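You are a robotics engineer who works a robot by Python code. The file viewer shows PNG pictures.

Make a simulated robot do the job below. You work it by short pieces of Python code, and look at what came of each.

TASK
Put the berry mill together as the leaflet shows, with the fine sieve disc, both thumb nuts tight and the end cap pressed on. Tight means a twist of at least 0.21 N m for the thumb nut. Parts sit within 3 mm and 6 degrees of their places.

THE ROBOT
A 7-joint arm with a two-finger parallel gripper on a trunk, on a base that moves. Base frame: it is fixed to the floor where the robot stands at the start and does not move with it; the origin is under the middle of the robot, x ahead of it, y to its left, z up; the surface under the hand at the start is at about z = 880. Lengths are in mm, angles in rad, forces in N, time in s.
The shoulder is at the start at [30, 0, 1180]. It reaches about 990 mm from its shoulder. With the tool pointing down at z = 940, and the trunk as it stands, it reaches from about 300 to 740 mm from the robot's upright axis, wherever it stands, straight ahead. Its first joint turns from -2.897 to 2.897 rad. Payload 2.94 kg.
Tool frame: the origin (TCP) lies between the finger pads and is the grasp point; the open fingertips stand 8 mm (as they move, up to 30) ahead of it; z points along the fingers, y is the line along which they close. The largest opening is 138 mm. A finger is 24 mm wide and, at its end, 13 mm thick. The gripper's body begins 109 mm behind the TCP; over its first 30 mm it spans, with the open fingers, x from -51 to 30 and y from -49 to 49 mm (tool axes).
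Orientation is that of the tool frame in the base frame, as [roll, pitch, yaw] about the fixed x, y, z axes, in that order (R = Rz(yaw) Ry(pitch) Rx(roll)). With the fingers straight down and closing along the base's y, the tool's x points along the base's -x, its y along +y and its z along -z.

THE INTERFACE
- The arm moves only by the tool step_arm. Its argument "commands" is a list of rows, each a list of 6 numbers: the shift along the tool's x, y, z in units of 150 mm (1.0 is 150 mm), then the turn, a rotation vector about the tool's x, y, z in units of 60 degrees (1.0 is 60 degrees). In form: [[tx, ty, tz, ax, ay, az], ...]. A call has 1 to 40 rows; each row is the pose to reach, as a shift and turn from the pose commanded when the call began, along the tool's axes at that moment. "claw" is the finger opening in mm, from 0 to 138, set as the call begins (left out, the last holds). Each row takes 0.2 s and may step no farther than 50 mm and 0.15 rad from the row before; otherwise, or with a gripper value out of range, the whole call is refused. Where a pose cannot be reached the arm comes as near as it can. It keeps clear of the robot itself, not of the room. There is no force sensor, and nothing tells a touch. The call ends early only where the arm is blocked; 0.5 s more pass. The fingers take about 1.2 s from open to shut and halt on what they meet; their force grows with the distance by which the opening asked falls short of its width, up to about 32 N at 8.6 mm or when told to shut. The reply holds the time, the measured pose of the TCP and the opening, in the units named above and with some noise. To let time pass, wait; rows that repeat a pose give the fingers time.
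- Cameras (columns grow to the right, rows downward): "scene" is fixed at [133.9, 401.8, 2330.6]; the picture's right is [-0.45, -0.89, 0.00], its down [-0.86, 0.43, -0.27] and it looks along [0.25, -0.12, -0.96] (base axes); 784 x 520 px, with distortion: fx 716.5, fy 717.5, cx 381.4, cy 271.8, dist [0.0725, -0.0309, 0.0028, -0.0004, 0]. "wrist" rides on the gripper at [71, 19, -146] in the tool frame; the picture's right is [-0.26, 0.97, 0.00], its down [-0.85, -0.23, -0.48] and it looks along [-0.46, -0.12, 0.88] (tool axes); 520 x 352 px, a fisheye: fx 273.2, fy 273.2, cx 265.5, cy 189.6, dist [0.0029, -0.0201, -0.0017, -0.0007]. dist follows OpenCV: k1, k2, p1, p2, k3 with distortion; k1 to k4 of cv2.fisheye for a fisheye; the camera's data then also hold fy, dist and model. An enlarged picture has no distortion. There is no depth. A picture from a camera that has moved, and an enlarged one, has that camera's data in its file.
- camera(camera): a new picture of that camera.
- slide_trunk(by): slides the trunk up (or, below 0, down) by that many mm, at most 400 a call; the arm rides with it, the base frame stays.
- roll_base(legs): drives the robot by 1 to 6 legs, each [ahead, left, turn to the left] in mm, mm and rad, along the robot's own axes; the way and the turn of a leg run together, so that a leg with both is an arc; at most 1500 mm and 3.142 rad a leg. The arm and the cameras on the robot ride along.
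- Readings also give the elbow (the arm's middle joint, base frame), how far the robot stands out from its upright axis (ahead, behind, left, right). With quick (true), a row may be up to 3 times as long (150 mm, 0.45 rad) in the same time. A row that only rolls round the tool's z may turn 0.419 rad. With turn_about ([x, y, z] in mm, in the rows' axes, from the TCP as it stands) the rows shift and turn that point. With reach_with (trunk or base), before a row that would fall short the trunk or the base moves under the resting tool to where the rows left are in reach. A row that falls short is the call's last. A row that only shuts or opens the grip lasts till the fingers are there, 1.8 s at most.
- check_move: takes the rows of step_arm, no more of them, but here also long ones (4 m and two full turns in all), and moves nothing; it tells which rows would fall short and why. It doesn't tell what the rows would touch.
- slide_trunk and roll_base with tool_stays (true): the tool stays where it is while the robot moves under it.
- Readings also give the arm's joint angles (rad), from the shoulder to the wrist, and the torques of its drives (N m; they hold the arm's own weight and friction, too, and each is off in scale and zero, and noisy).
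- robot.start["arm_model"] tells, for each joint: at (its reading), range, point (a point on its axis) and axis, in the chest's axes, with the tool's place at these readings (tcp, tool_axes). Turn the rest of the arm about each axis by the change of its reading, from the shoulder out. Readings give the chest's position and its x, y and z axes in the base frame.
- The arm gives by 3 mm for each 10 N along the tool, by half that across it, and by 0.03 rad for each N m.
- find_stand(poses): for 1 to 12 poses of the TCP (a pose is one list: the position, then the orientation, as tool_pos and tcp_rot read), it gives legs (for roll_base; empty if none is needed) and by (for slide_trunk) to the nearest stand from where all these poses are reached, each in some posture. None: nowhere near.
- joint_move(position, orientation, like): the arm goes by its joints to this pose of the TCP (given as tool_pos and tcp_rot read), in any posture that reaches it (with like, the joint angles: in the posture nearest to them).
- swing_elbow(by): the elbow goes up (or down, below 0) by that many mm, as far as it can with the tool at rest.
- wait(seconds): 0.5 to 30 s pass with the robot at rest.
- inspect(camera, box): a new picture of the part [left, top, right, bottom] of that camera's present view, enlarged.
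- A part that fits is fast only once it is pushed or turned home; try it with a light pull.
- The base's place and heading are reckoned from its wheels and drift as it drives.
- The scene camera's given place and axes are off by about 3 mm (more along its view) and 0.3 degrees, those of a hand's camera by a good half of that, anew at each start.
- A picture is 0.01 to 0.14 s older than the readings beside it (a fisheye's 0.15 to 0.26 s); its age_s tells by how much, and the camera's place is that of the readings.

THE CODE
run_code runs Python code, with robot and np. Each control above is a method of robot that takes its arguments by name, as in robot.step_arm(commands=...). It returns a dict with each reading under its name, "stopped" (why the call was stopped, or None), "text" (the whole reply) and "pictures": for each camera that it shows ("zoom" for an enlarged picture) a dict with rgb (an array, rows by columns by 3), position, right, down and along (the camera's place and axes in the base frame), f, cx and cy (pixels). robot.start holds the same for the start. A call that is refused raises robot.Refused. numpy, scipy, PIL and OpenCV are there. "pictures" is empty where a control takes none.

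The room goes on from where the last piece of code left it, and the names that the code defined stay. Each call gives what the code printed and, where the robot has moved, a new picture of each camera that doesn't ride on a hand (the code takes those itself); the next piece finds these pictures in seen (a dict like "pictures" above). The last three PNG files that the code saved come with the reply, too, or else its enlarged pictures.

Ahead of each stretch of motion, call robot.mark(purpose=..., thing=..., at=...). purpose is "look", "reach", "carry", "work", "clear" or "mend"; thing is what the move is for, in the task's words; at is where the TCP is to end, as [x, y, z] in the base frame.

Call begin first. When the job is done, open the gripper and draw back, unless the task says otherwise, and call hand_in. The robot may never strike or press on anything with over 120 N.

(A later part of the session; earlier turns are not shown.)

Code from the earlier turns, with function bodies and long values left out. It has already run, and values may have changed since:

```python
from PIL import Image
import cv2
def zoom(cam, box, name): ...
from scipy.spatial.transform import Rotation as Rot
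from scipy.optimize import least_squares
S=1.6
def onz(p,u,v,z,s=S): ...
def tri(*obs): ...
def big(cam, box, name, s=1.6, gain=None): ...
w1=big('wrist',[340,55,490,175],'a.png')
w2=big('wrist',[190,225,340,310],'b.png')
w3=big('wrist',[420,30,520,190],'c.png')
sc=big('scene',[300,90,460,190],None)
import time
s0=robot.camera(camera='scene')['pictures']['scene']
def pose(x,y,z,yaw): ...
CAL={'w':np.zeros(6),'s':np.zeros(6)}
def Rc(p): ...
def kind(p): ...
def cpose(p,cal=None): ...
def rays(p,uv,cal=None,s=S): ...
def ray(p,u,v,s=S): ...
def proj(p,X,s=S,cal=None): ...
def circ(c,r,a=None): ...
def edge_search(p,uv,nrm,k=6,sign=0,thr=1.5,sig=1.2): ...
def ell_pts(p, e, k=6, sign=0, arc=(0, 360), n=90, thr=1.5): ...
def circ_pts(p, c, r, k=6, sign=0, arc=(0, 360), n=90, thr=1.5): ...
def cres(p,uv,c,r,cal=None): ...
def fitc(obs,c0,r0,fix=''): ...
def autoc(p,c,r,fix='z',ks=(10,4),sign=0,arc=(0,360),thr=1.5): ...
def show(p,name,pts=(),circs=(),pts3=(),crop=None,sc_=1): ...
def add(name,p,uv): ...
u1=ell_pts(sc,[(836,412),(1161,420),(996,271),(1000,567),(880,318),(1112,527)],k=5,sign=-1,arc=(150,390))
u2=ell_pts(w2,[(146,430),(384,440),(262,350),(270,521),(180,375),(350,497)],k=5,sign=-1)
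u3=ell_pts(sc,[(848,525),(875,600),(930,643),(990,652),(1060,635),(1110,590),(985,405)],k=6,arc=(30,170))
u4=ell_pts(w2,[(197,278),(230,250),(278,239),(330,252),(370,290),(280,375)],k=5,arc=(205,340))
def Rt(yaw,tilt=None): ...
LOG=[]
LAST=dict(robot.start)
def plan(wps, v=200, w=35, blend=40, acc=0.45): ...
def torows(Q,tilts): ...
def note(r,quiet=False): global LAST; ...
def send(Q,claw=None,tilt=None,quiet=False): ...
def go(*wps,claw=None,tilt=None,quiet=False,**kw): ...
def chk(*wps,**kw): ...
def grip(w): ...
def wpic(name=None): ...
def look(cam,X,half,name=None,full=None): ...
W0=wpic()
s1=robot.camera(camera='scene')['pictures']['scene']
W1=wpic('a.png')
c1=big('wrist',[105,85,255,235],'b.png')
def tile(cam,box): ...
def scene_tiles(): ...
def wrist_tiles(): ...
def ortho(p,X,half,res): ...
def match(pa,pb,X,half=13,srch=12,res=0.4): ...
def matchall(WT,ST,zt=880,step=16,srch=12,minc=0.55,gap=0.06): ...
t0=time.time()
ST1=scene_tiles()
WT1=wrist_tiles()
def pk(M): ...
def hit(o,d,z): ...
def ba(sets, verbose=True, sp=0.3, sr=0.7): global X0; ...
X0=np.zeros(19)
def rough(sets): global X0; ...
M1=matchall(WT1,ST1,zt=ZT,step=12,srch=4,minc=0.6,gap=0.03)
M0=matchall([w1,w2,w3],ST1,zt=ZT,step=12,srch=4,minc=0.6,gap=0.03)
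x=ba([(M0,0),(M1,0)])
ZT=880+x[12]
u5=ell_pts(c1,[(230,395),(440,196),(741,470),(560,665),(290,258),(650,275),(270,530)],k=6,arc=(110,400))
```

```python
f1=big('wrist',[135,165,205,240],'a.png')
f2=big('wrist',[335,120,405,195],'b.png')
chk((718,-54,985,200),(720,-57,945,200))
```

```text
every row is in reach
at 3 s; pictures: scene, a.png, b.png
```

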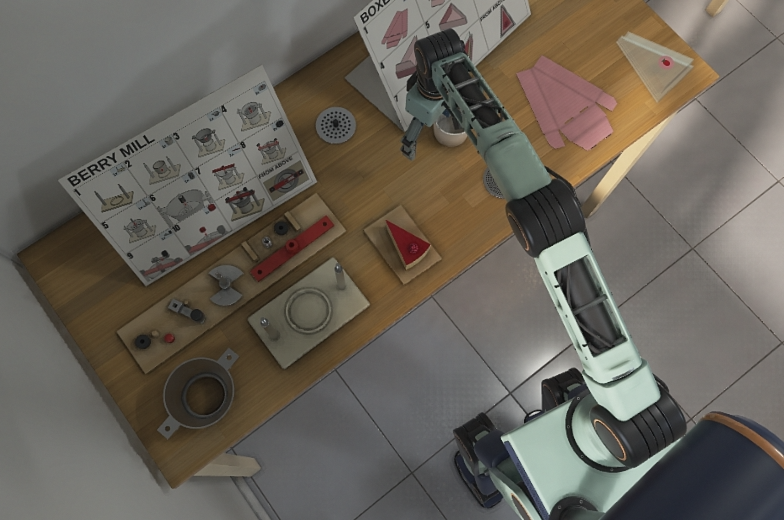

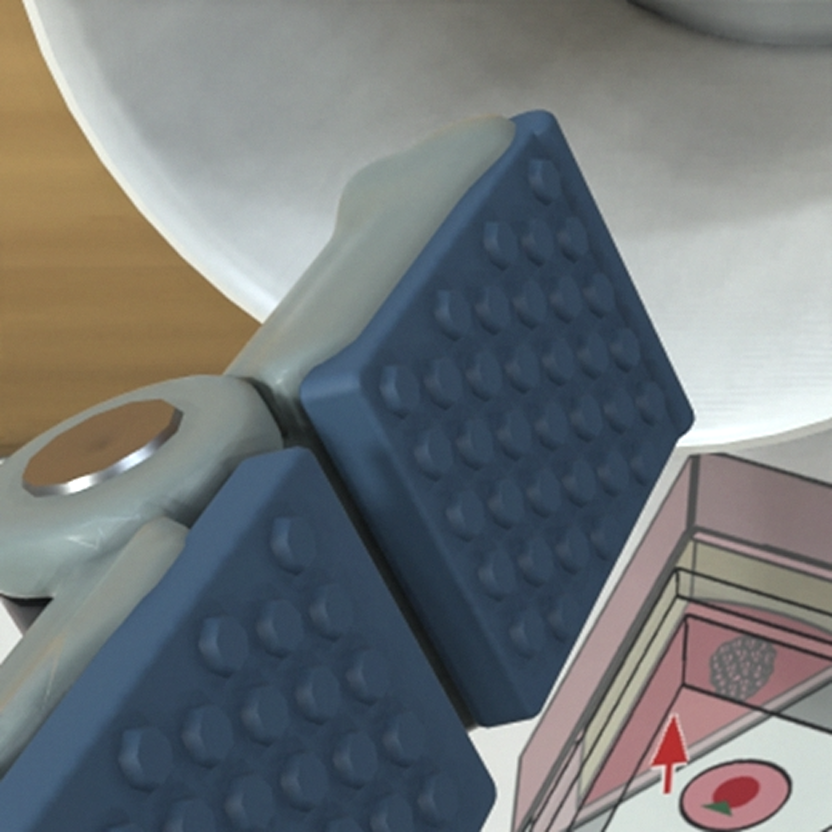

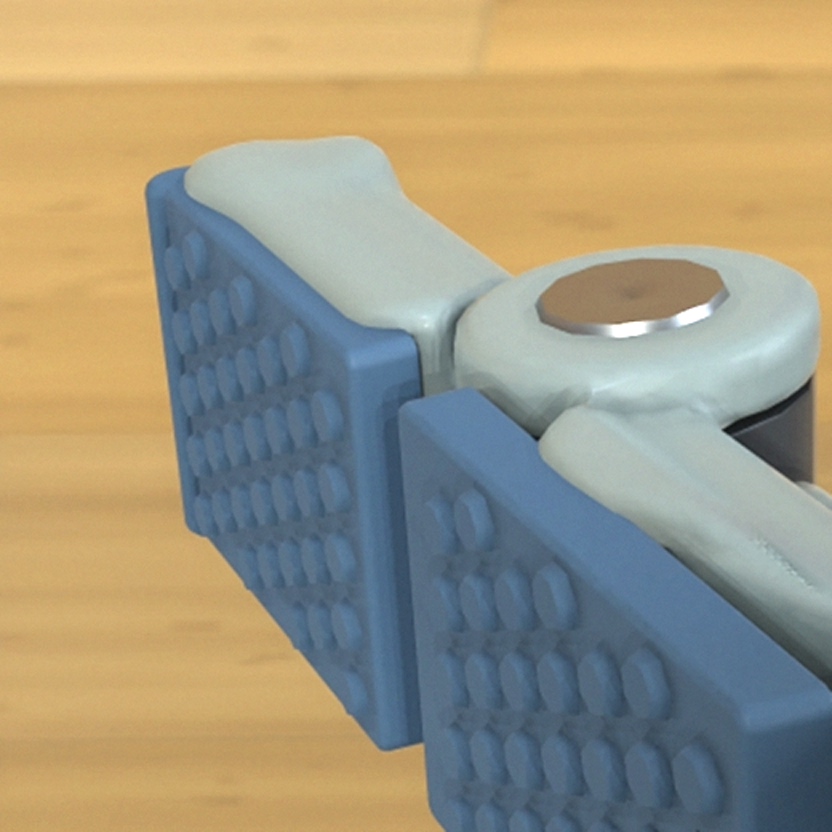

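```python
a_=np.radians(15.17); b_=np.arcsin(0.4768)
RCT=np.array([[-np.sin(a_),np.cos(a_),0],[-np.cos(a_)*np.cos(b_),-np.sin(a_)*np.cos(b_),-np.sin(b_)],[-np.cos(a_)*np.sin(b_),-np.sin(a_)*np.sin(b_),np.cos(b_)]]).T
PCT=np.array([71.0,19.3,-145.8])
def toolpose(p):
    R=Rc(p)@RCT.T; return p['position']-R@PCT,R
def intool(p,X):
    o,R=toolpose(p); return (np.asarray(X)-o)@R
def tray(p,u,v):
    o,d=ray(p,u,v); O,R=toolpose(p); return (o-O)@R,d@R
def tplane(p,u,v,ax,val):
    o,d=tray(p,u,v); return o+d*(val-o[ax])/d[ax]
for p in (W0,W1):
    o,R=toolpose(p); print(o,Rot.from_matrix(R).as_euler('xyz',degrees=True))
for nm,uv in zip(['tip+','tip-','root+','root-'],[(551,111),(697,428),(355,378),(535,717)]):
    print('-y',nm,tplane(f1,*uv,1,-56),tplane(f1,*uv,0,12 if '+' in nm else -12))
for nm,uv in zip(['tip+','tip-','root+','root-'],[(144,180),(186,531),(347,355),(383,752)]):
    print('+y',nm,tplane(f2,*uv,1,56),tplane(f2,*uv,0,12 if '+' in nm else -12))
```

```text
[ 409.91  138.75 1175.5 ] [179.96   0.01 179.97]
[ 697.17    6.33 1009.74] [-179.95    0.1  -154.91]
-y tip+ [  9.85 -56.    18.49] [ 12.   -53.19  12.54]
-y tip- [-14.97 -56.    18.03] [-12.   -53.26  12.26]
-y root+ [ 10.72 -56.   -16.84] [ 12.   -54.29 -19.67]
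-y root- [-12.73 -56.   -16.98] [-12.   -55.31 -18.13]
+y tip+ [14.51 56.    5.84] [12.   57.61 12.78]
+y tip- [-8.49 56.    6.08] [-12.    57.58  12.93]
+y root+ [ 16.44  56.   -29.03] [ 12.    58.95 -19.23]
+y root- [ -4.94  56.   -29.21] [-12.    59.33 -18.17]
at 3 s; pictures: none, as the robot has not moved
```

```python
FING=[(f1,[(551,111),(697,428)],f2,[(144,180),(186,531)])]
def fres(w,pr=False):
    out=[]; cal={'w':w}
    for pa,ua,pb,ub in FING:
        P=[]
        for p,uv in((pa,ua),(pb,ub)):
            o,d=rays(p,uv,cal); O,R=toolpose(p); o=(o-O)@R; d=d@R
            P.append([o+d[i]*((12,-12)[i]-o[0])/d[i][0] for i in (0,1)])
        P=np.array(P)
        if pr: print(P.reshape(4,3))
        out+=[P[:,:,1].mean()/0.12,(P[0,:,2].mean()-P[1,:,2].mean())/0.4,(P[:,0,2].mean()-P[:,1,2].mean())/0.7]
    return np.array(out)
def ba(sets,verbose=True,sp=0.3,sr=0.7):
    global X0,ZT
    K=[pk(M) for M,f in sets]; n=len(K)
    def parts(x):
        w=x[:6]; s=x[6:12]; zt=880+x[12]; fr=x[13:19]; out=[]
        for i,k in enumerate(K):
            e=x[19+6*i:25+6*i]
            ow=k['ow']+k['Rw']@w[:3]+e[:3]
            dw=Rot.from_rotvec(e[3:]/1000).apply(np.einsum('nij,nj->ni',k['Rw'],Rot.from_rotvec(w[3:]/1000).apply(k['dw'])))
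            os_=k['os']+k['Rs']@s[:3]; ds=Rot.from_rotvec(s[3:]/1000).apply(k['ds'])@k['Rs'].T
            A=hit(ow,dw,zt); B=hit(os_,ds,zt)
            if sets[i][1]==1: B=Rot.from_rotvec([0,0,fr[2]/1000]).apply(B-[500,390,0])+[500+fr[0],390+fr[1],0]
            out.append((A-B)[:,:2])
        return out
    def f(x):
        r=np.concatenate(parts(x))/0.25; q=(r**2).sum(1)+1e-12
        r=r*np.sqrt(np.log1p(q)/q)[:,None]*0.7
        pri=np.r_[x[:3]/1.5,x[3:6]/3,x[6:8]/3,x[8]/6,x[9:12]/5,x[12]/2,x[13:19]/30,(x[19:].reshape(n,6)/[sp,sp,sp,sr,sr,sr]).ravel()]
        return np.r_[r.ravel(),pri,fres(x[:6])]
    x0=np.zeros(19+6*n); m=min(len(X0),len(x0)); x0[:m]=X0[:m]
    s=least_squares(f,x0); x=s.x; X0=x
    sd=np.sqrt(np.diag(np.linalg.inv(s.jac.T@s.jac)))
    if verbose:
        print('wrist',x[:6],'sd',sd[:6]); print('scene',x[6:12],'sd',sd[6:12]); print('zt',880+x[12],sd[12],'frame',x[13:16],'fing',fres(x[:6]))
        for i,r in enumerate(parts(x)):
            d=np.linalg.norm(r,axis=1); print(i,len(d),'inl',(d<0.7).sum(),'med',np.median(d).round(2),'pose err',x[19+6*i:25+6*i])
    CAL['w']=x[:6].copy(); CAL['s']=x[6:12].copy(); ZT=880+x[12]
    return x
SETS=[(M0,0),(M1,0)]
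x=ba(SETS); fres(CAL['w'],True)
cb=fitc([(sc,u1),(w2,u2)],(699,6,950),43.7)[0]; print('cup before',cb)
cup=fitc([(c1,u5)],(700,-40,ZT+70),cb[3],'z')[0]; print('cup now',cup)
tgt=np.r_[cup[:2]-[1.1,1.2],cup[2]-3]
robot.mark(purpose='reach',thing='cup',at=[float(v) for v in tgt])
r=go((tgt[0],tgt[1],995,205),(*tgt,205,110),v=150,blend=25)
W2=wpic('a.png'); c2=big('wrist',[170,130,370,330],'b.png')
```

```text
wrist [ 0.36  0.77  2.1  -2.03 -1.57 -0.68] sd [0.2  0.81 1.1  0.62 0.77 0.99]
scene [ 1.75  0.5  -7.98  3.21  3.19  2.84] sd [1.39 1.48 2.03 0.89 0.93 1.1 ]
zt 881.8636984388585 1.2293116725555198 frame [ 0. -0. -0.] fing [ 0.21 -0.76  0.62]
0 246 inl 199 med 0.35 pose err [ 0.35  0.01  0.42 -0.12 -0.08  0.48]
1 223 inl 185 med 0.28 pose err [-0.33 -0.   -0.48  0.02  0.02 -0.15]
[[ 12.   -55.81  14.27]
 [-12.   -55.71  13.59]
 [ 12.    55.87  14.33]
 [-12.    55.75  14.14]]
cup before [702.05   0.17 950.51  44.25]
cup now [721.2  -59.45 951.86  44.29]
t 5.2 stop None cmd [720.1  -60.65 948.86] 205.0 | pos-cmd [-0.3  -0.15 -0.76] rot err mrad [ 3. -4. -2.] w 112.0
   q [0.035, 1.185, -0.162, 0.668, 0.159, 1.293, -0.578] tau [0.25, -31.01, -1.44, -7.9, -0.18, -0.1, 0.11]
at 5 s; pictures: scene, a.png, b.png
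```

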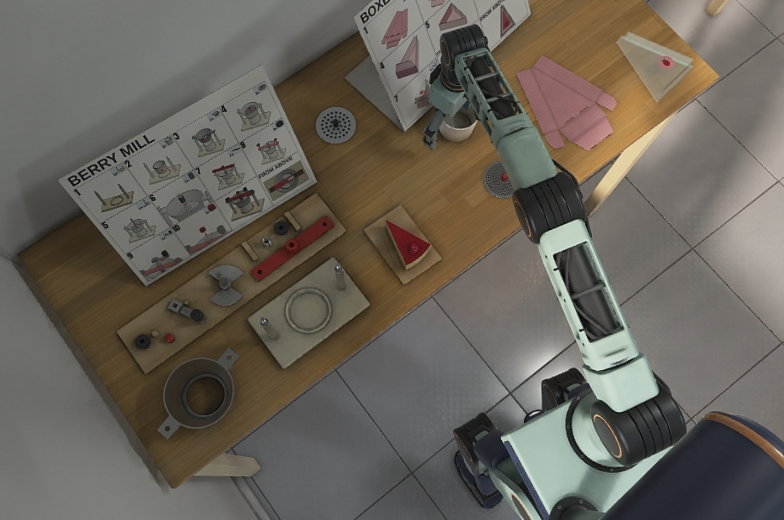

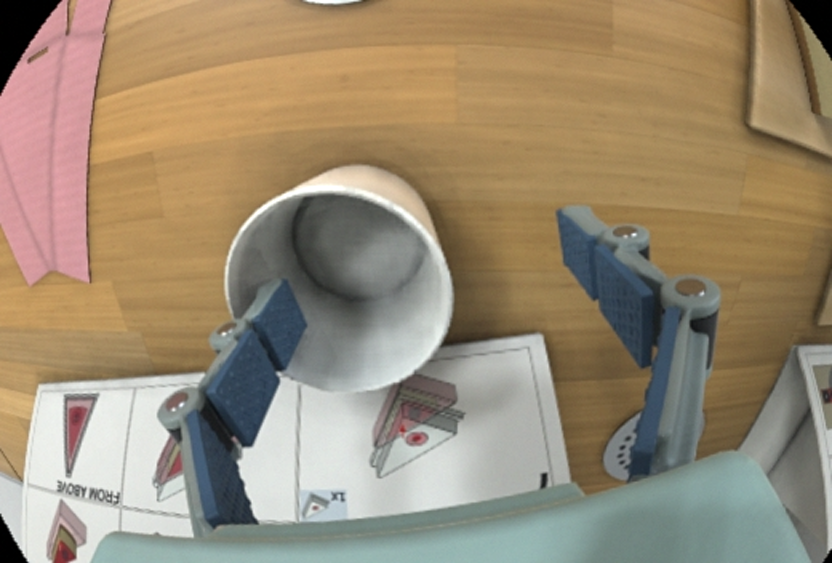

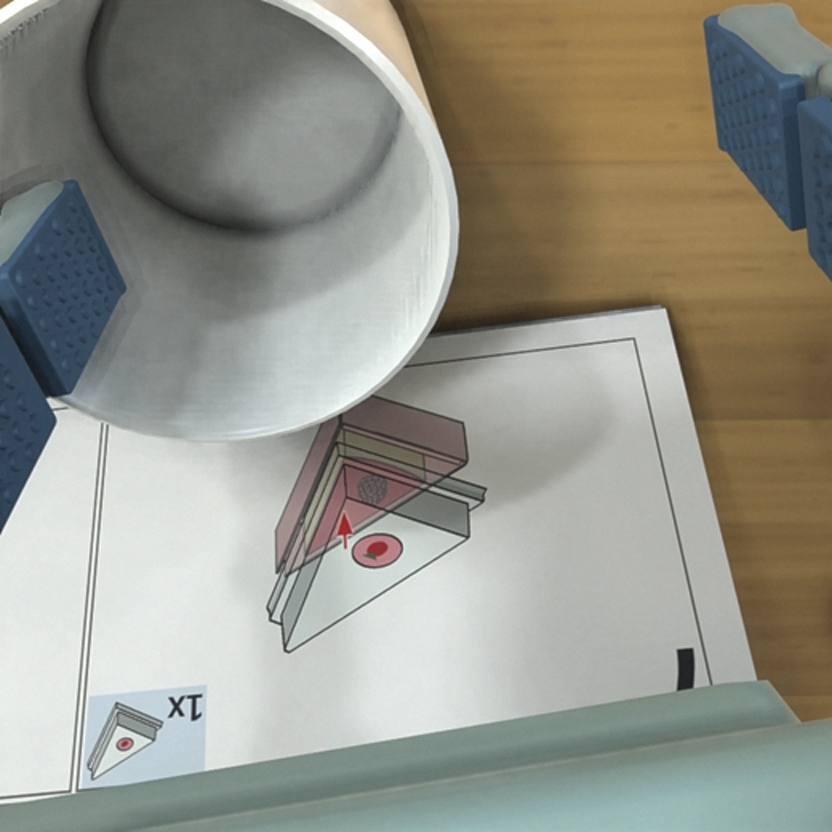

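```python
W2=wpic('a.png'); c3=big('wrist',[125,95,305,265],'b.png')
x_,uv,e=autoc(c3,(728,-88,952),44.25,fix='zr',ks=(40,15,5),sign=0,arc=(200,450)); print(x_,e,intool(c3,x_[:3]))
show(c3,'b.png',[uv])
sc3=big('scene',[400,80,520,160],'c.png')
print(toolpose(W2)[0])
```

```text
[729.38 -91.75 952.    44.25] 0.151 [  4.77 -33.72  -3.91]
[719.44 -59.17 948.08]
at 5 s; pictures: a.png, b.png, c.png
```

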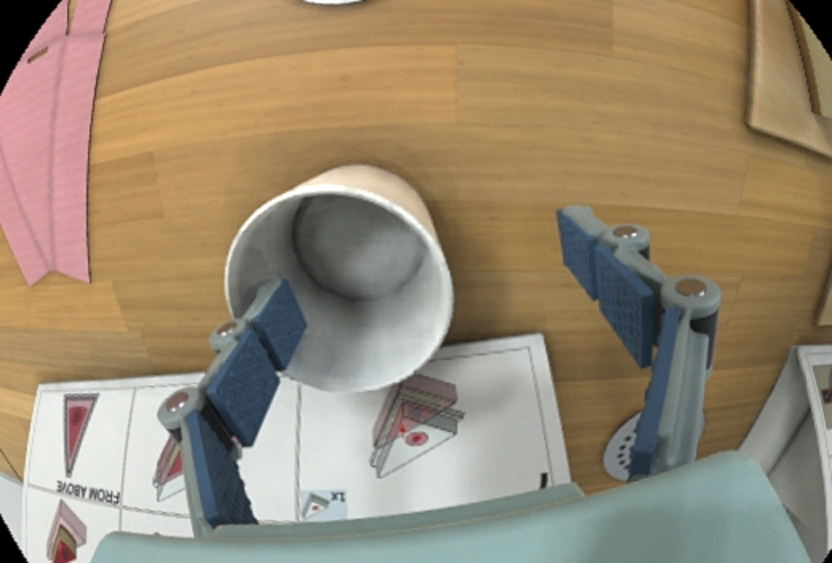

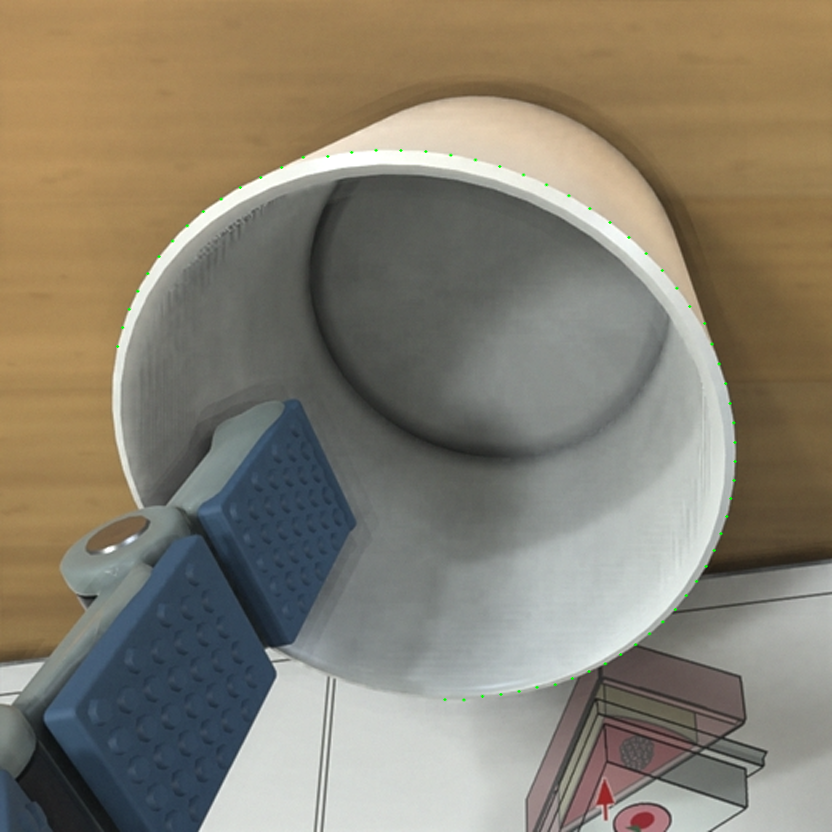

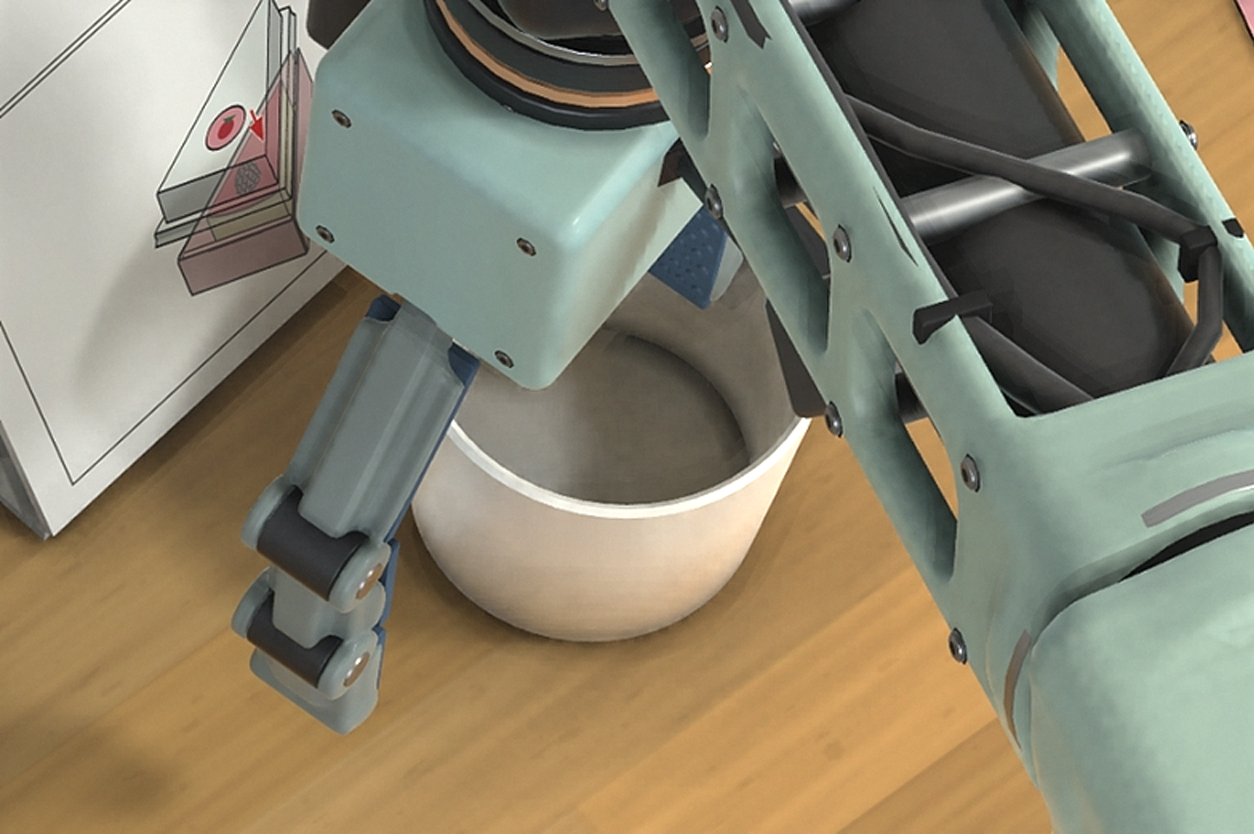

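```python
cup=x_.copy()
WT2=wrist_tiles()
chk((719,-57,982,205),(729.5,-92.5,982,205),(729.5,-92.5,949,205))
robot.mark(purpose='mend',thing='cup',at=[729.5,-92.5,980])
r=go((719,-57,986,205),(729.5,-92.5,980,205),v=110,blend=10,claw=None)
time.sleep(0.4)
W3=wpic('a.png'); c4=big('wrist',[170,85,350,265],'b.png')
x_,uv,e=autoc(c4,cup[:3],44.25,fix='zr',ks=(40,15,5),sign=0,arc=(200,450)); print(x_,e,intool(c4,x_[:3]))
show(c4,'b.png',[uv]);
```

```text
every row is in reach
t 6.8 stop None cmd [729.5 -92.5 980. ] 205.0 | pos-cmd [-0.5 -1.  -0.2] rot err mrad [ 4. -2. -2.] w 112.0
   q [0.099, 1.258, -0.159, 0.433, 0.154, 1.456, -0.604] tau [-0.35, -32.34, -1.25, -7.56, -0.18, -0.05, 0.1]
[730.9  -93.95 952.    44.25] 0.098 [-1.14 -1.55 27.43]
at 7 s; pictures: scene, a.png, b.png
```

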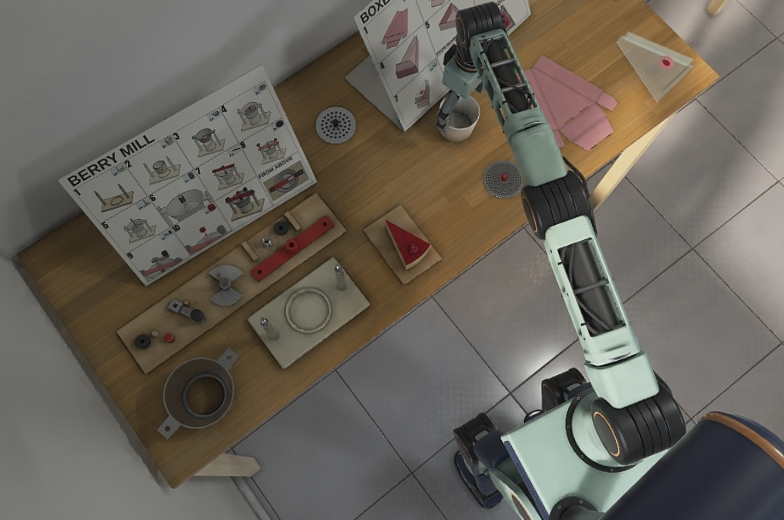

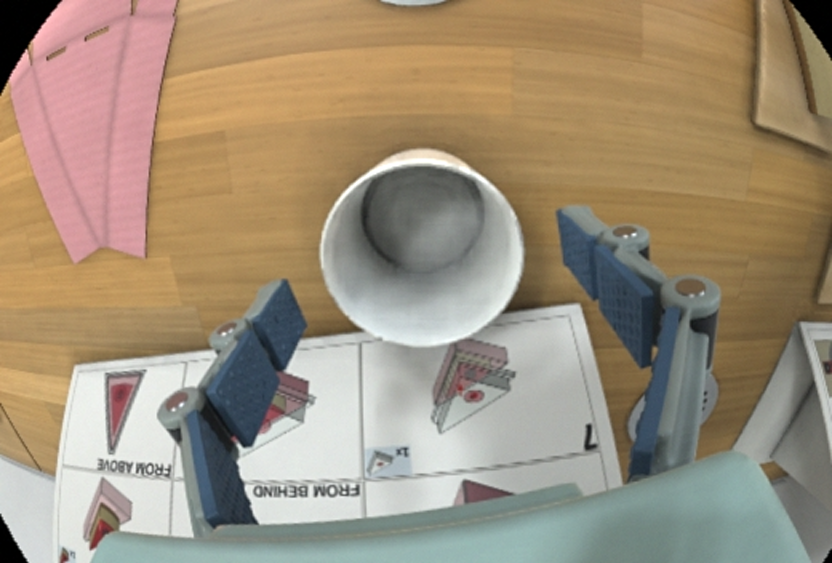

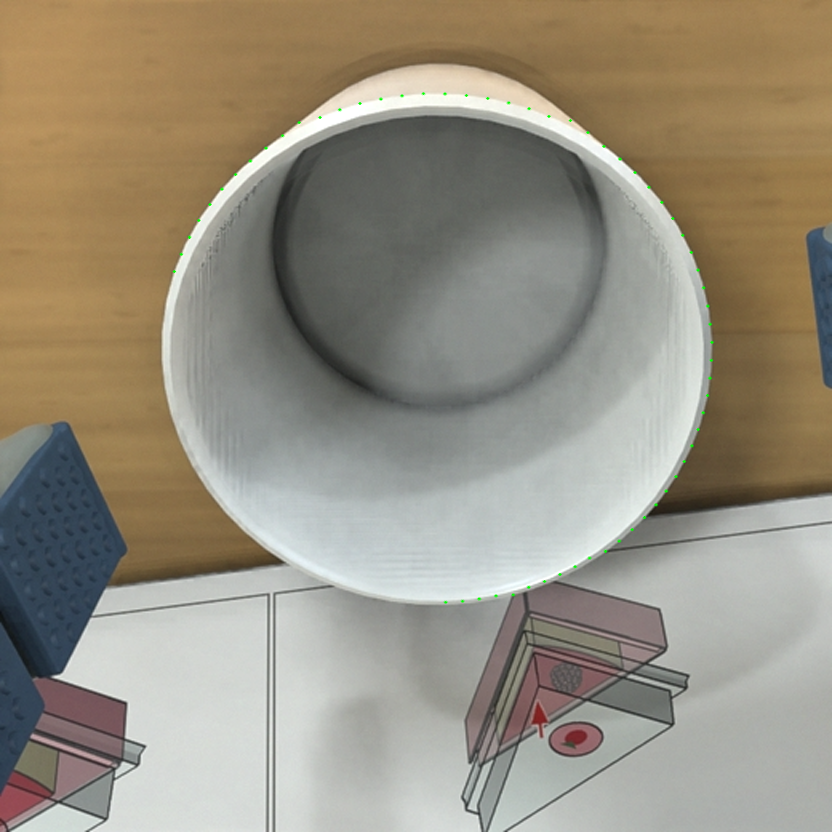

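```python
WT3=wrist_tiles()
robot.mark(purpose='reach',thing='cup',at=[730.5,-93.8,949])
r=go((730.5,-93.8,949.5,205),v=100)
W=wpic(); c5=big('wrist',[165,95,375,305],None)
x_,uv,e=autoc(c5,x_[:3],44.25,fix='zr',ks=(25,10,5),sign=0,arc=(215,320)); ct=intool(c5,x_[:3]); print(x_,e,ct)
if np.hypot(*ct[:2])<5:
    r=grip(81)
W4=wpic('a.png'); c6=big('wrist',[165,95,375,305],'b.png')
```

```text
t 7.9 stop None cmd [730.5 -93.8 949.5] 205.0 | pos-cmd [0.3 0.6 0.3] rot err mrad [ 1. -2.  1.] w 112.0
   q [0.101, 1.297, -0.155, 0.442, 0.154, 1.405, -0.606] tau [0.4, -33.12, -1.47, -7.94, -0.22, 0.08, 0.1]
[732.46 -92.16 952.    44.25] 0.06 [-0.95  1.24 -3.82]
t 9.0 stop None cmd [730.5 -93.8 949.5] 205.0 | pos-cmd [0.1 0.4 0.6] rot err mrad [ 1. -4.  0.] w 86.5
   q [0.101, 1.297, -0.155, 0.442, 0.154, 1.407, -0.606] tau [0.36, -32.37, -1.43, -8.26, -0.18, 0.08, 0.06]
at 9 s; pictures: scene, a.png, b.png
```

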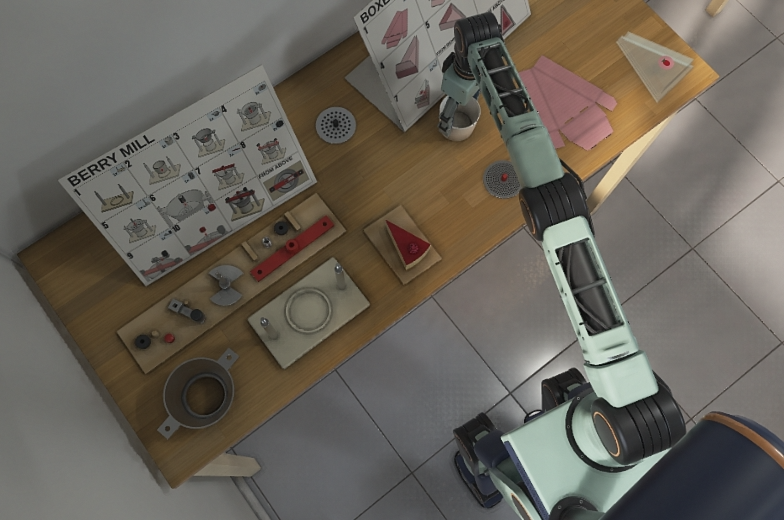

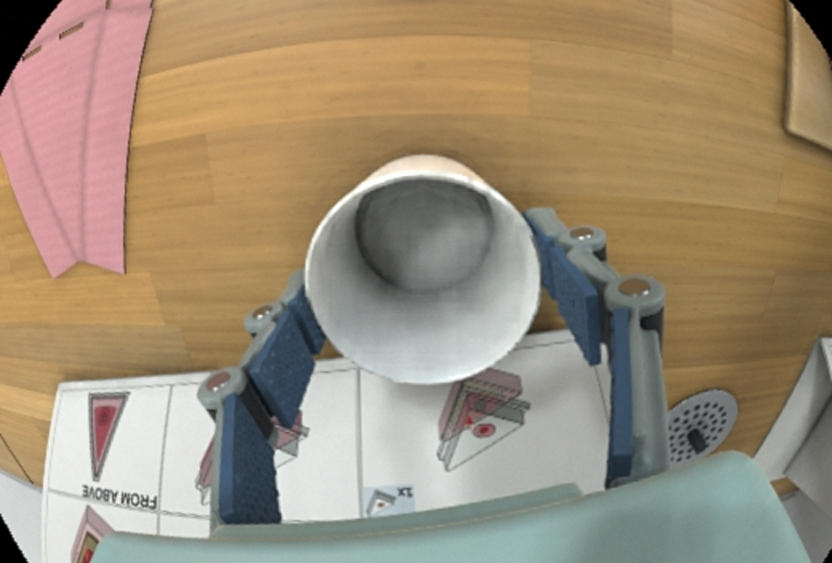

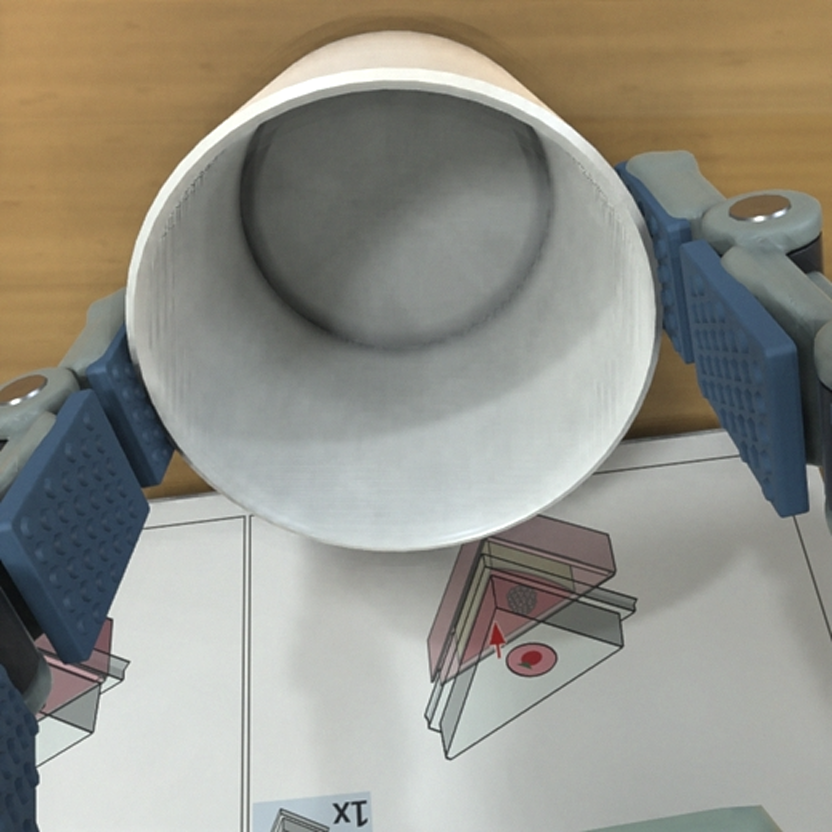

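```python
WT4=wrist_tiles()
ST2=scene_tiles()
def mm(WT,ST,srch=5,step=12): return matchall(WT,ST,zt=ZT,step=step,srch=srch,minc=0.65,gap=0.03)
M2=mm(WT2,ST2); M3=mm(WT3,ST2); M4=mm(WT4,ST2); M1b=mm(WT1,ST2)
SETS=[(M0,0),(M1+M1b,0),(M2,0),(M3,0),(M4,0)]
x=ba(SETS,sp=0.7,sr=2)
def truetool(p,e):
    # tool pose after the per-pose error e
    R=Rot.from_rotvec(e[3:]/1000).as_matrix()@Rc(p)@RCT.T
    return p['position']+e[:3]-R@PCT,R
cm=[(np.array([410.1,137.5,1176.0]),180),(LOG[0][0]['p'],205),(LOG[1][0]['p'],205),(LOG[2][0]['p'],205),(LOG[4][0]['p'],205)]
for i,(M,f) in enumerate(SETS):
    p=M[0][0]; o,R=toolpose(p); o2,R2=truetool(p,x[19+6*i:25+6*i])
    print(i,'cam-read - cmd',o-cm[i][0],(Rot.from_matrix(R)*Rt(cm[i][1]).inv()).as_rotvec()*1000,'| solved - cmd',o2-cm[i][0],(Rot.from_matrix(R2)*Rt(cm[i][1]).inv()).as_rotvec()*1000)
Image.fromarray(s1['rgb']).resize((200,130)).save('a.png')
```

```text
wrist [ 0.39  0.68  2.12 -1.58 -1.69 -0.09] sd [0.24 0.84 1.1  0.89 1.02 1.04]
scene [ 2.22 -2.98 -7.97  0.66  3.09  3.41] sd [1.15 1.2  2.58 0.61 0.6  1.23]
zt 881.5169864152125 1.24294527387881 frame [0. 0. 0.] fing [ 0.1  -0.3   0.76]
0 246 inl 200 med 0.33 pose err [ 0.51  0.06  0.35 -0.51  0.78  0.37]
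1 449 inl 390 med 0.28 pose err [-1.   -0.46 -1.1   0.81 -0.59 -0.49]
2 183 inl 167 med 0.27 pose err [ 1.2  -0.85  0.24  0.06  0.61  0.31]
3 226 inl 197 med 0.24 pose err [-0.28  1.3  -0.4   0.01 -1.4  -0.33]
4 223 inl 208 med 0.26 pose err [-0.5   0.11  0.59 -0.6   0.45  0.94]
0 cam-read - cmd [-0.19  1.25 -0.5 ] [ 0.64 -0.14 -0.56] | solved - cmd [ 0.22  1.27 -0.2 ] [ 0.13  0.64 -0.19]
1 cam-read - cmd [ 1.17  1.33 -0.26] [-0.02 -1.98  1.64] | solved - cmd [ 0.27  0.95 -1.31] [ 0.79 -2.56  1.15]
2 cam-read - cmd [-0.66  1.48 -0.78] [ 0.5  -2.37  0.56] | solved - cmd [ 0.45  0.66 -0.59] [ 0.57 -1.77  0.87]
3 cam-read - cmd [-0.3  -0.57 -0.57] [ 1.53 -0.1   1.25] | solved - cmd [-0.37  0.71 -0.88] [ 1.54 -1.5   0.92]
4 cam-read - cmd [ 1.49 -0.09 -1.  ] [ 0.91 -2.58 -0.49] | solved - cmd [ 0.91  0.   -0.46] [ 0.31 -2.13  0.45]
at 9 s; pictures: a.png
```

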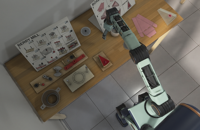

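```python
x_,uv,e=autoc(c6,[731.5,-93,952],44.25,fix='zr',ks=(25,10,5),sign=0,arc=(215,320)); print('cup in tool',intool(c6,x_[:3]))
chk((728,-92,1010,205),(600,0,1150,245),(442,99,1150,281.5))
robot.mark(purpose='carry',thing='cup',at=[492,389,1150])
r=go((728,-92,1010,205),(600,0,1150,245),(442,99,1150,281.5),blend=70)
WT5=wrist_tiles(); W5=wpic('a.png')
print(LAST['robot x, y, heading'],LAST['stands out'])
```

```text
cup in tool [ 0.21 -0.1  -3.5 ]
every row is in reach
t 12.5 stop None cmd [ 442.   99. 1150.] 281.5 | pos-cmd [ 0.7  1.3 -0.5] rot err mrad [ 1. -1.  2.] w 86.5
   q [-0.154, 0.154, 0.091, 1.829, -0.012, 1.155, -1.525] tau [0.81, -15.4, -0.67, -8.7, -0.03, 0.16, 0.03]
[-1.2, -3.0, -0.003] [508.0, 283.0, 283.0, 283.0]
at 12 s; pictures: scene, a.png
```

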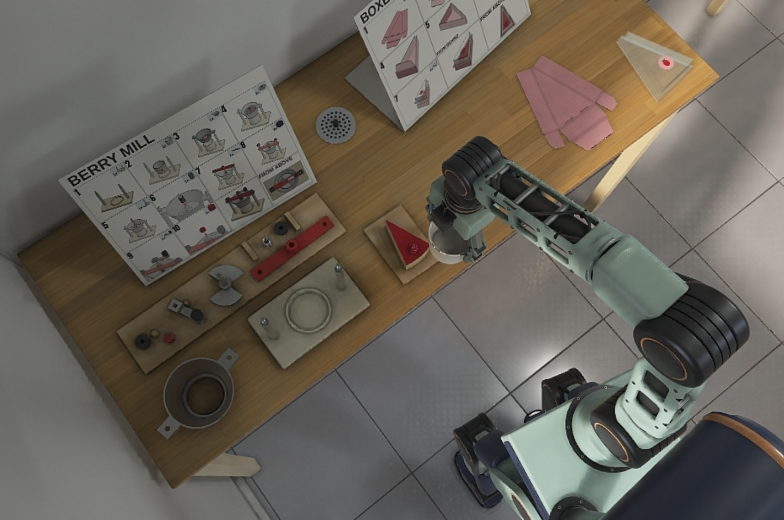

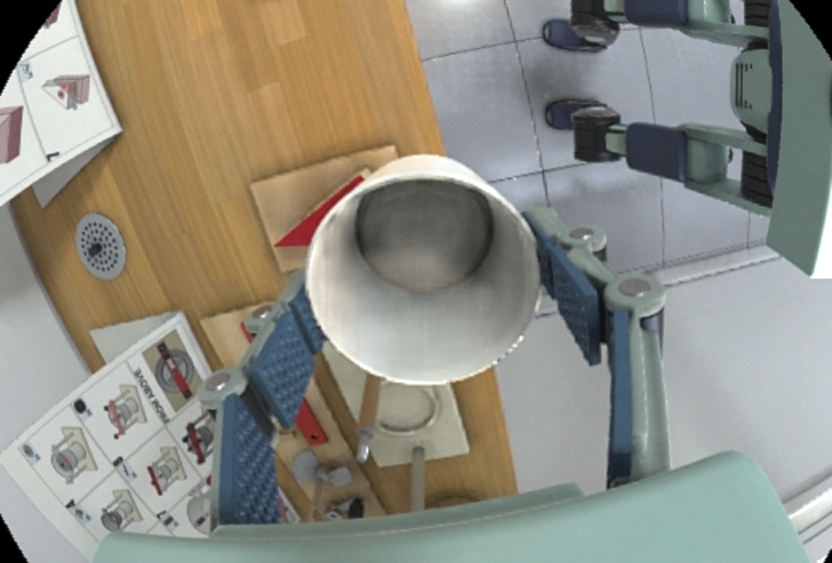

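```python
ST3=scene_tiles()
M5=mm(WT5,ST3)
SETS=[(M0,0),(M1+M1b,0),(M2,0),(M3,0),(M4,0),(M5,0)]
x=ba(SETS,sp=0.8,sr=1.2)
sR=big('scene',[305,250,365,300],'a.png'); sL=big('scene',[240,305,300,355],'b.png'); sM=big('scene',[270,280,350,342],'c.png')
```

```text
wrist [ 0.57  1.28  2.48 -1.66 -2.68 -0.25] sd [0.19 0.72 1.07 0.53 0.71 0.96]
scene [ 1.64 -3.21 -4.74  1.21  3.42  3.2 ] sd [1.05 1.01 2.52 0.55 0.54 1.08]
zt 881.8912731206236 1.2519292133423277 frame [ 0. -0. -0.] fing [ 0.19 -0.34 -0.05]
0 246 inl 201 med 0.32 pose err [ 1.03  0.01 -0.08 -0.02  0.61  0.73]
1 449 inl 393 med 0.28 pose err [-0.87 -0.59 -1.2   1.41 -0.23  0.03]
2 183 inl 168 med 0.27 pose err [ 1.22 -0.88  0.27  0.68  0.68  0.82]
3 226 inl 196 med 0.23 pose err [-0.18  1.36 -0.45  0.65 -1.03  0.24]
4 223 inl 209 med 0.24 pose err [-0.54  0.17  0.62 -0.04  0.37  1.4 ]
5 359 inl 312 med 0.28 pose err [-0.79  0.11  0.39  0.08 -2.62 -2.79]
at 12 s; pictures: a.png, b.png, c.png
```

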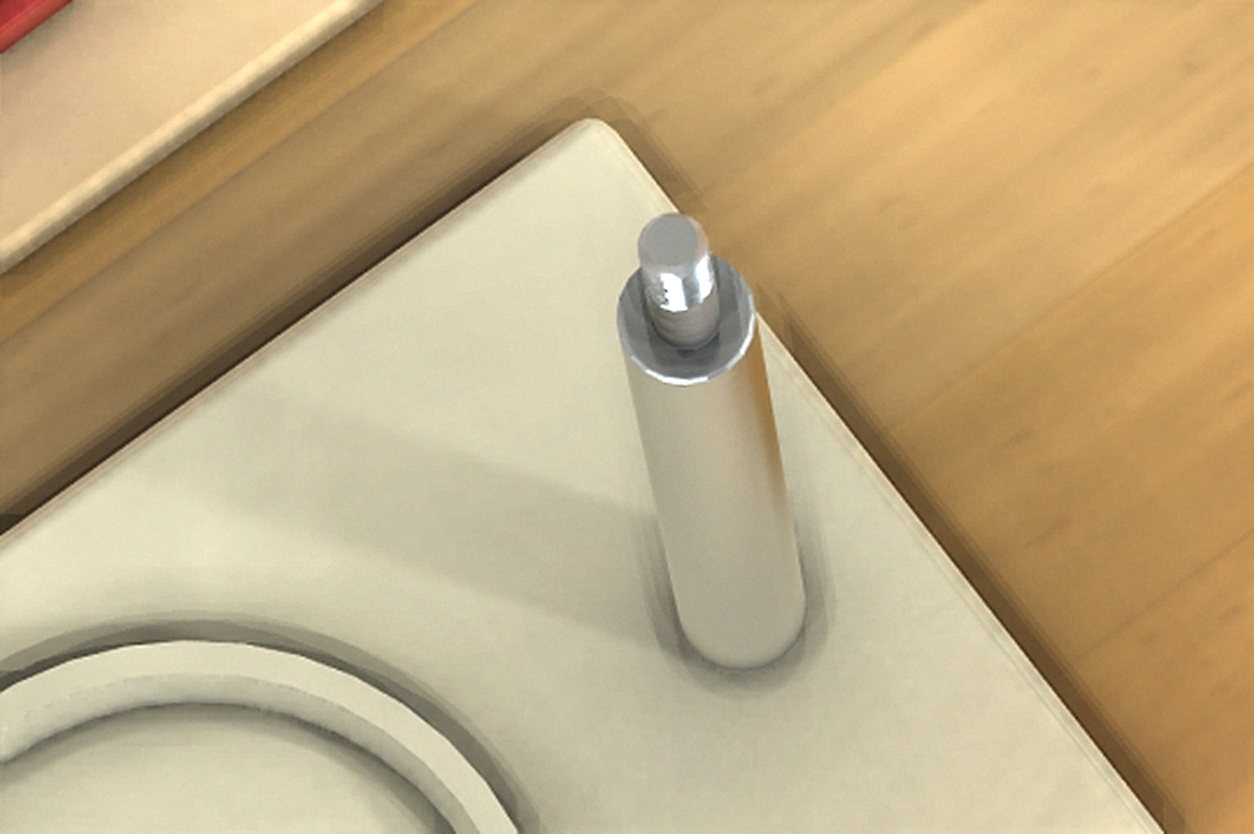

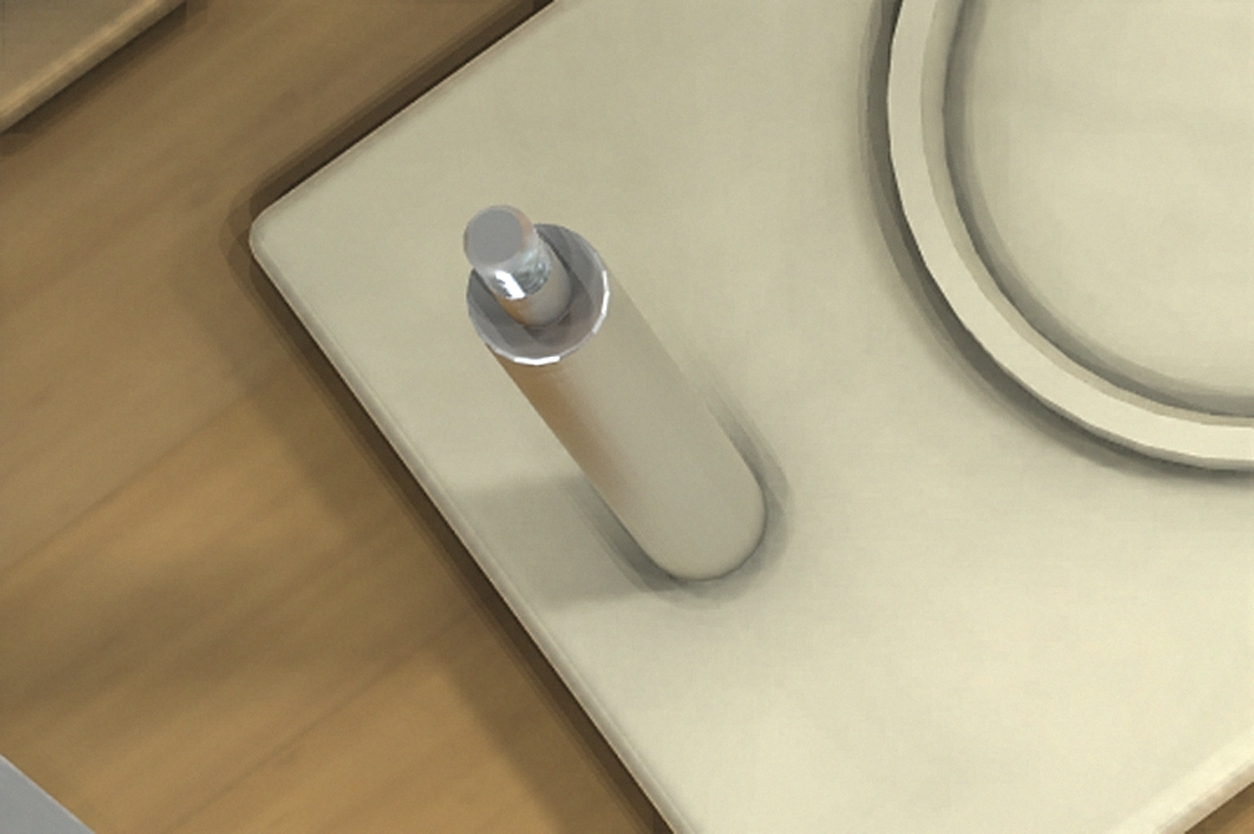

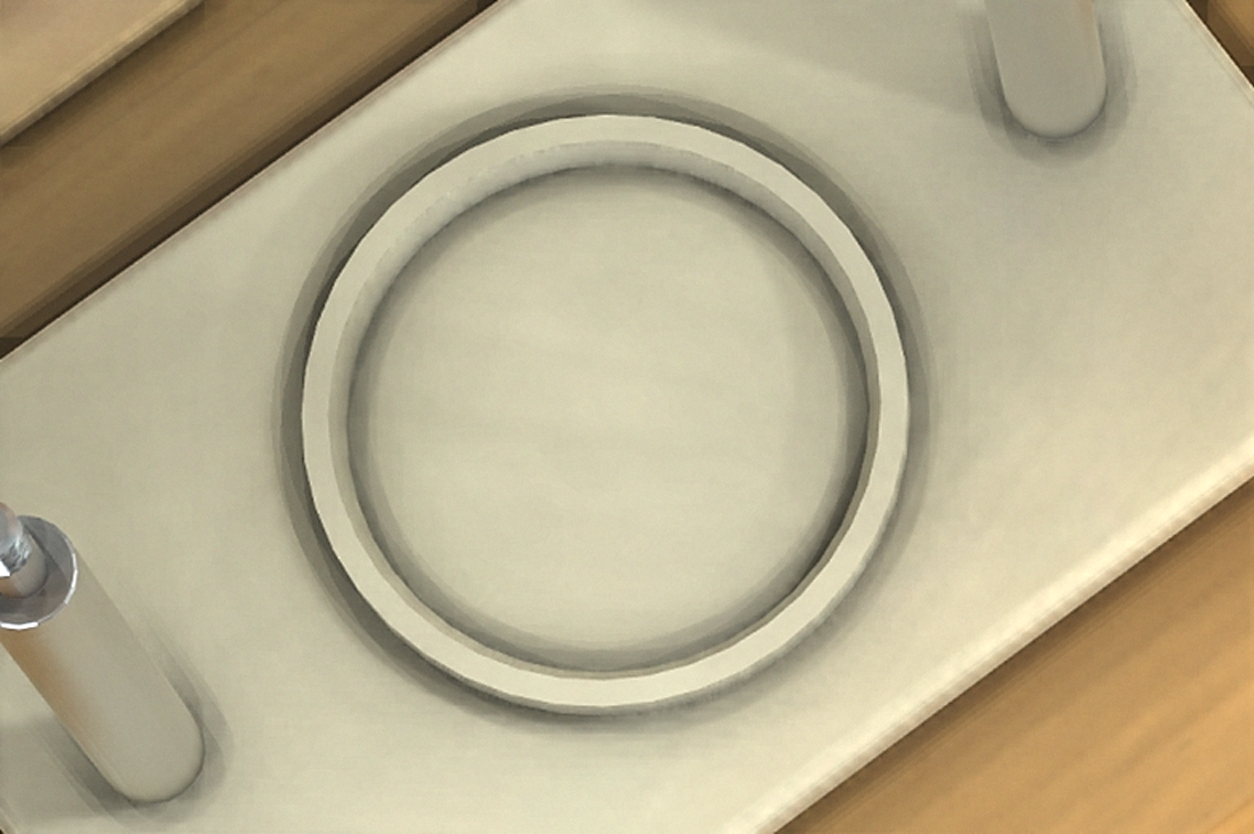

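```python
def cpose(p,cal=None):
    if cal is None and 'pose' in p: return p['pose']
    cal=cal or CAL; k=kind(p); d=cal[k]; R=Rc(p)
    pos=np.array(p['position'])+R@d[:3]; R2=R@Rot.from_rotvec(d[3:]/1000).as_matrix()
    return pos,R2
def bapose(i):
    p=SETS[i][0][0][0]; e=X0[19+6*i:25+6*i]; o,R=cpose(p,CAL)
    return o+e[:3],Rot.from_rotvec(e[3:]/1000).as_matrix()@R
w5=big('wrist',[195,235,275,315],'a.png'); w5['pose']=bapose(5)
for p in (w1,w2,w3): p['pose']=bapose(0)
ringS=ell_pts(sM,[(302,420),(909,400),(615,115),(600,707),(390,205),(820,615)],k=5,sign=-1)
ringW=ell_pts(w1,[(200,520),(400,470),(330,402),(240,438),(350,573),(290,596),(385,425)],k=4,sign=-1,arc=(150,440))
print('ring outer top',fitc([(sM,ringS),(w1,ringW)],(492,389,898),46))
ringSi=ell_pts(sM,[(328,420),(882,400),(615,141),(600,680),(408,222),(803,597)],k=4,sign=1)
print('ring inner top',fitc([(sM,ringSi)],(492,389,898),42,'z'))
show(sM,'b.png',[ringS,ringSi]); show(w1,'c.png',[ringW],crop=(150,350,832,650),sc_=2);
```

```text
ring outer top (array([493.12, 381.89, 905.18,  45.97]), 0.053, 160)
ring inner top (array([494.89, 381.81, 898.  ,  42.16]), 0.041, 85)
at 12 s; pictures: a.png, b.png, c.png
```

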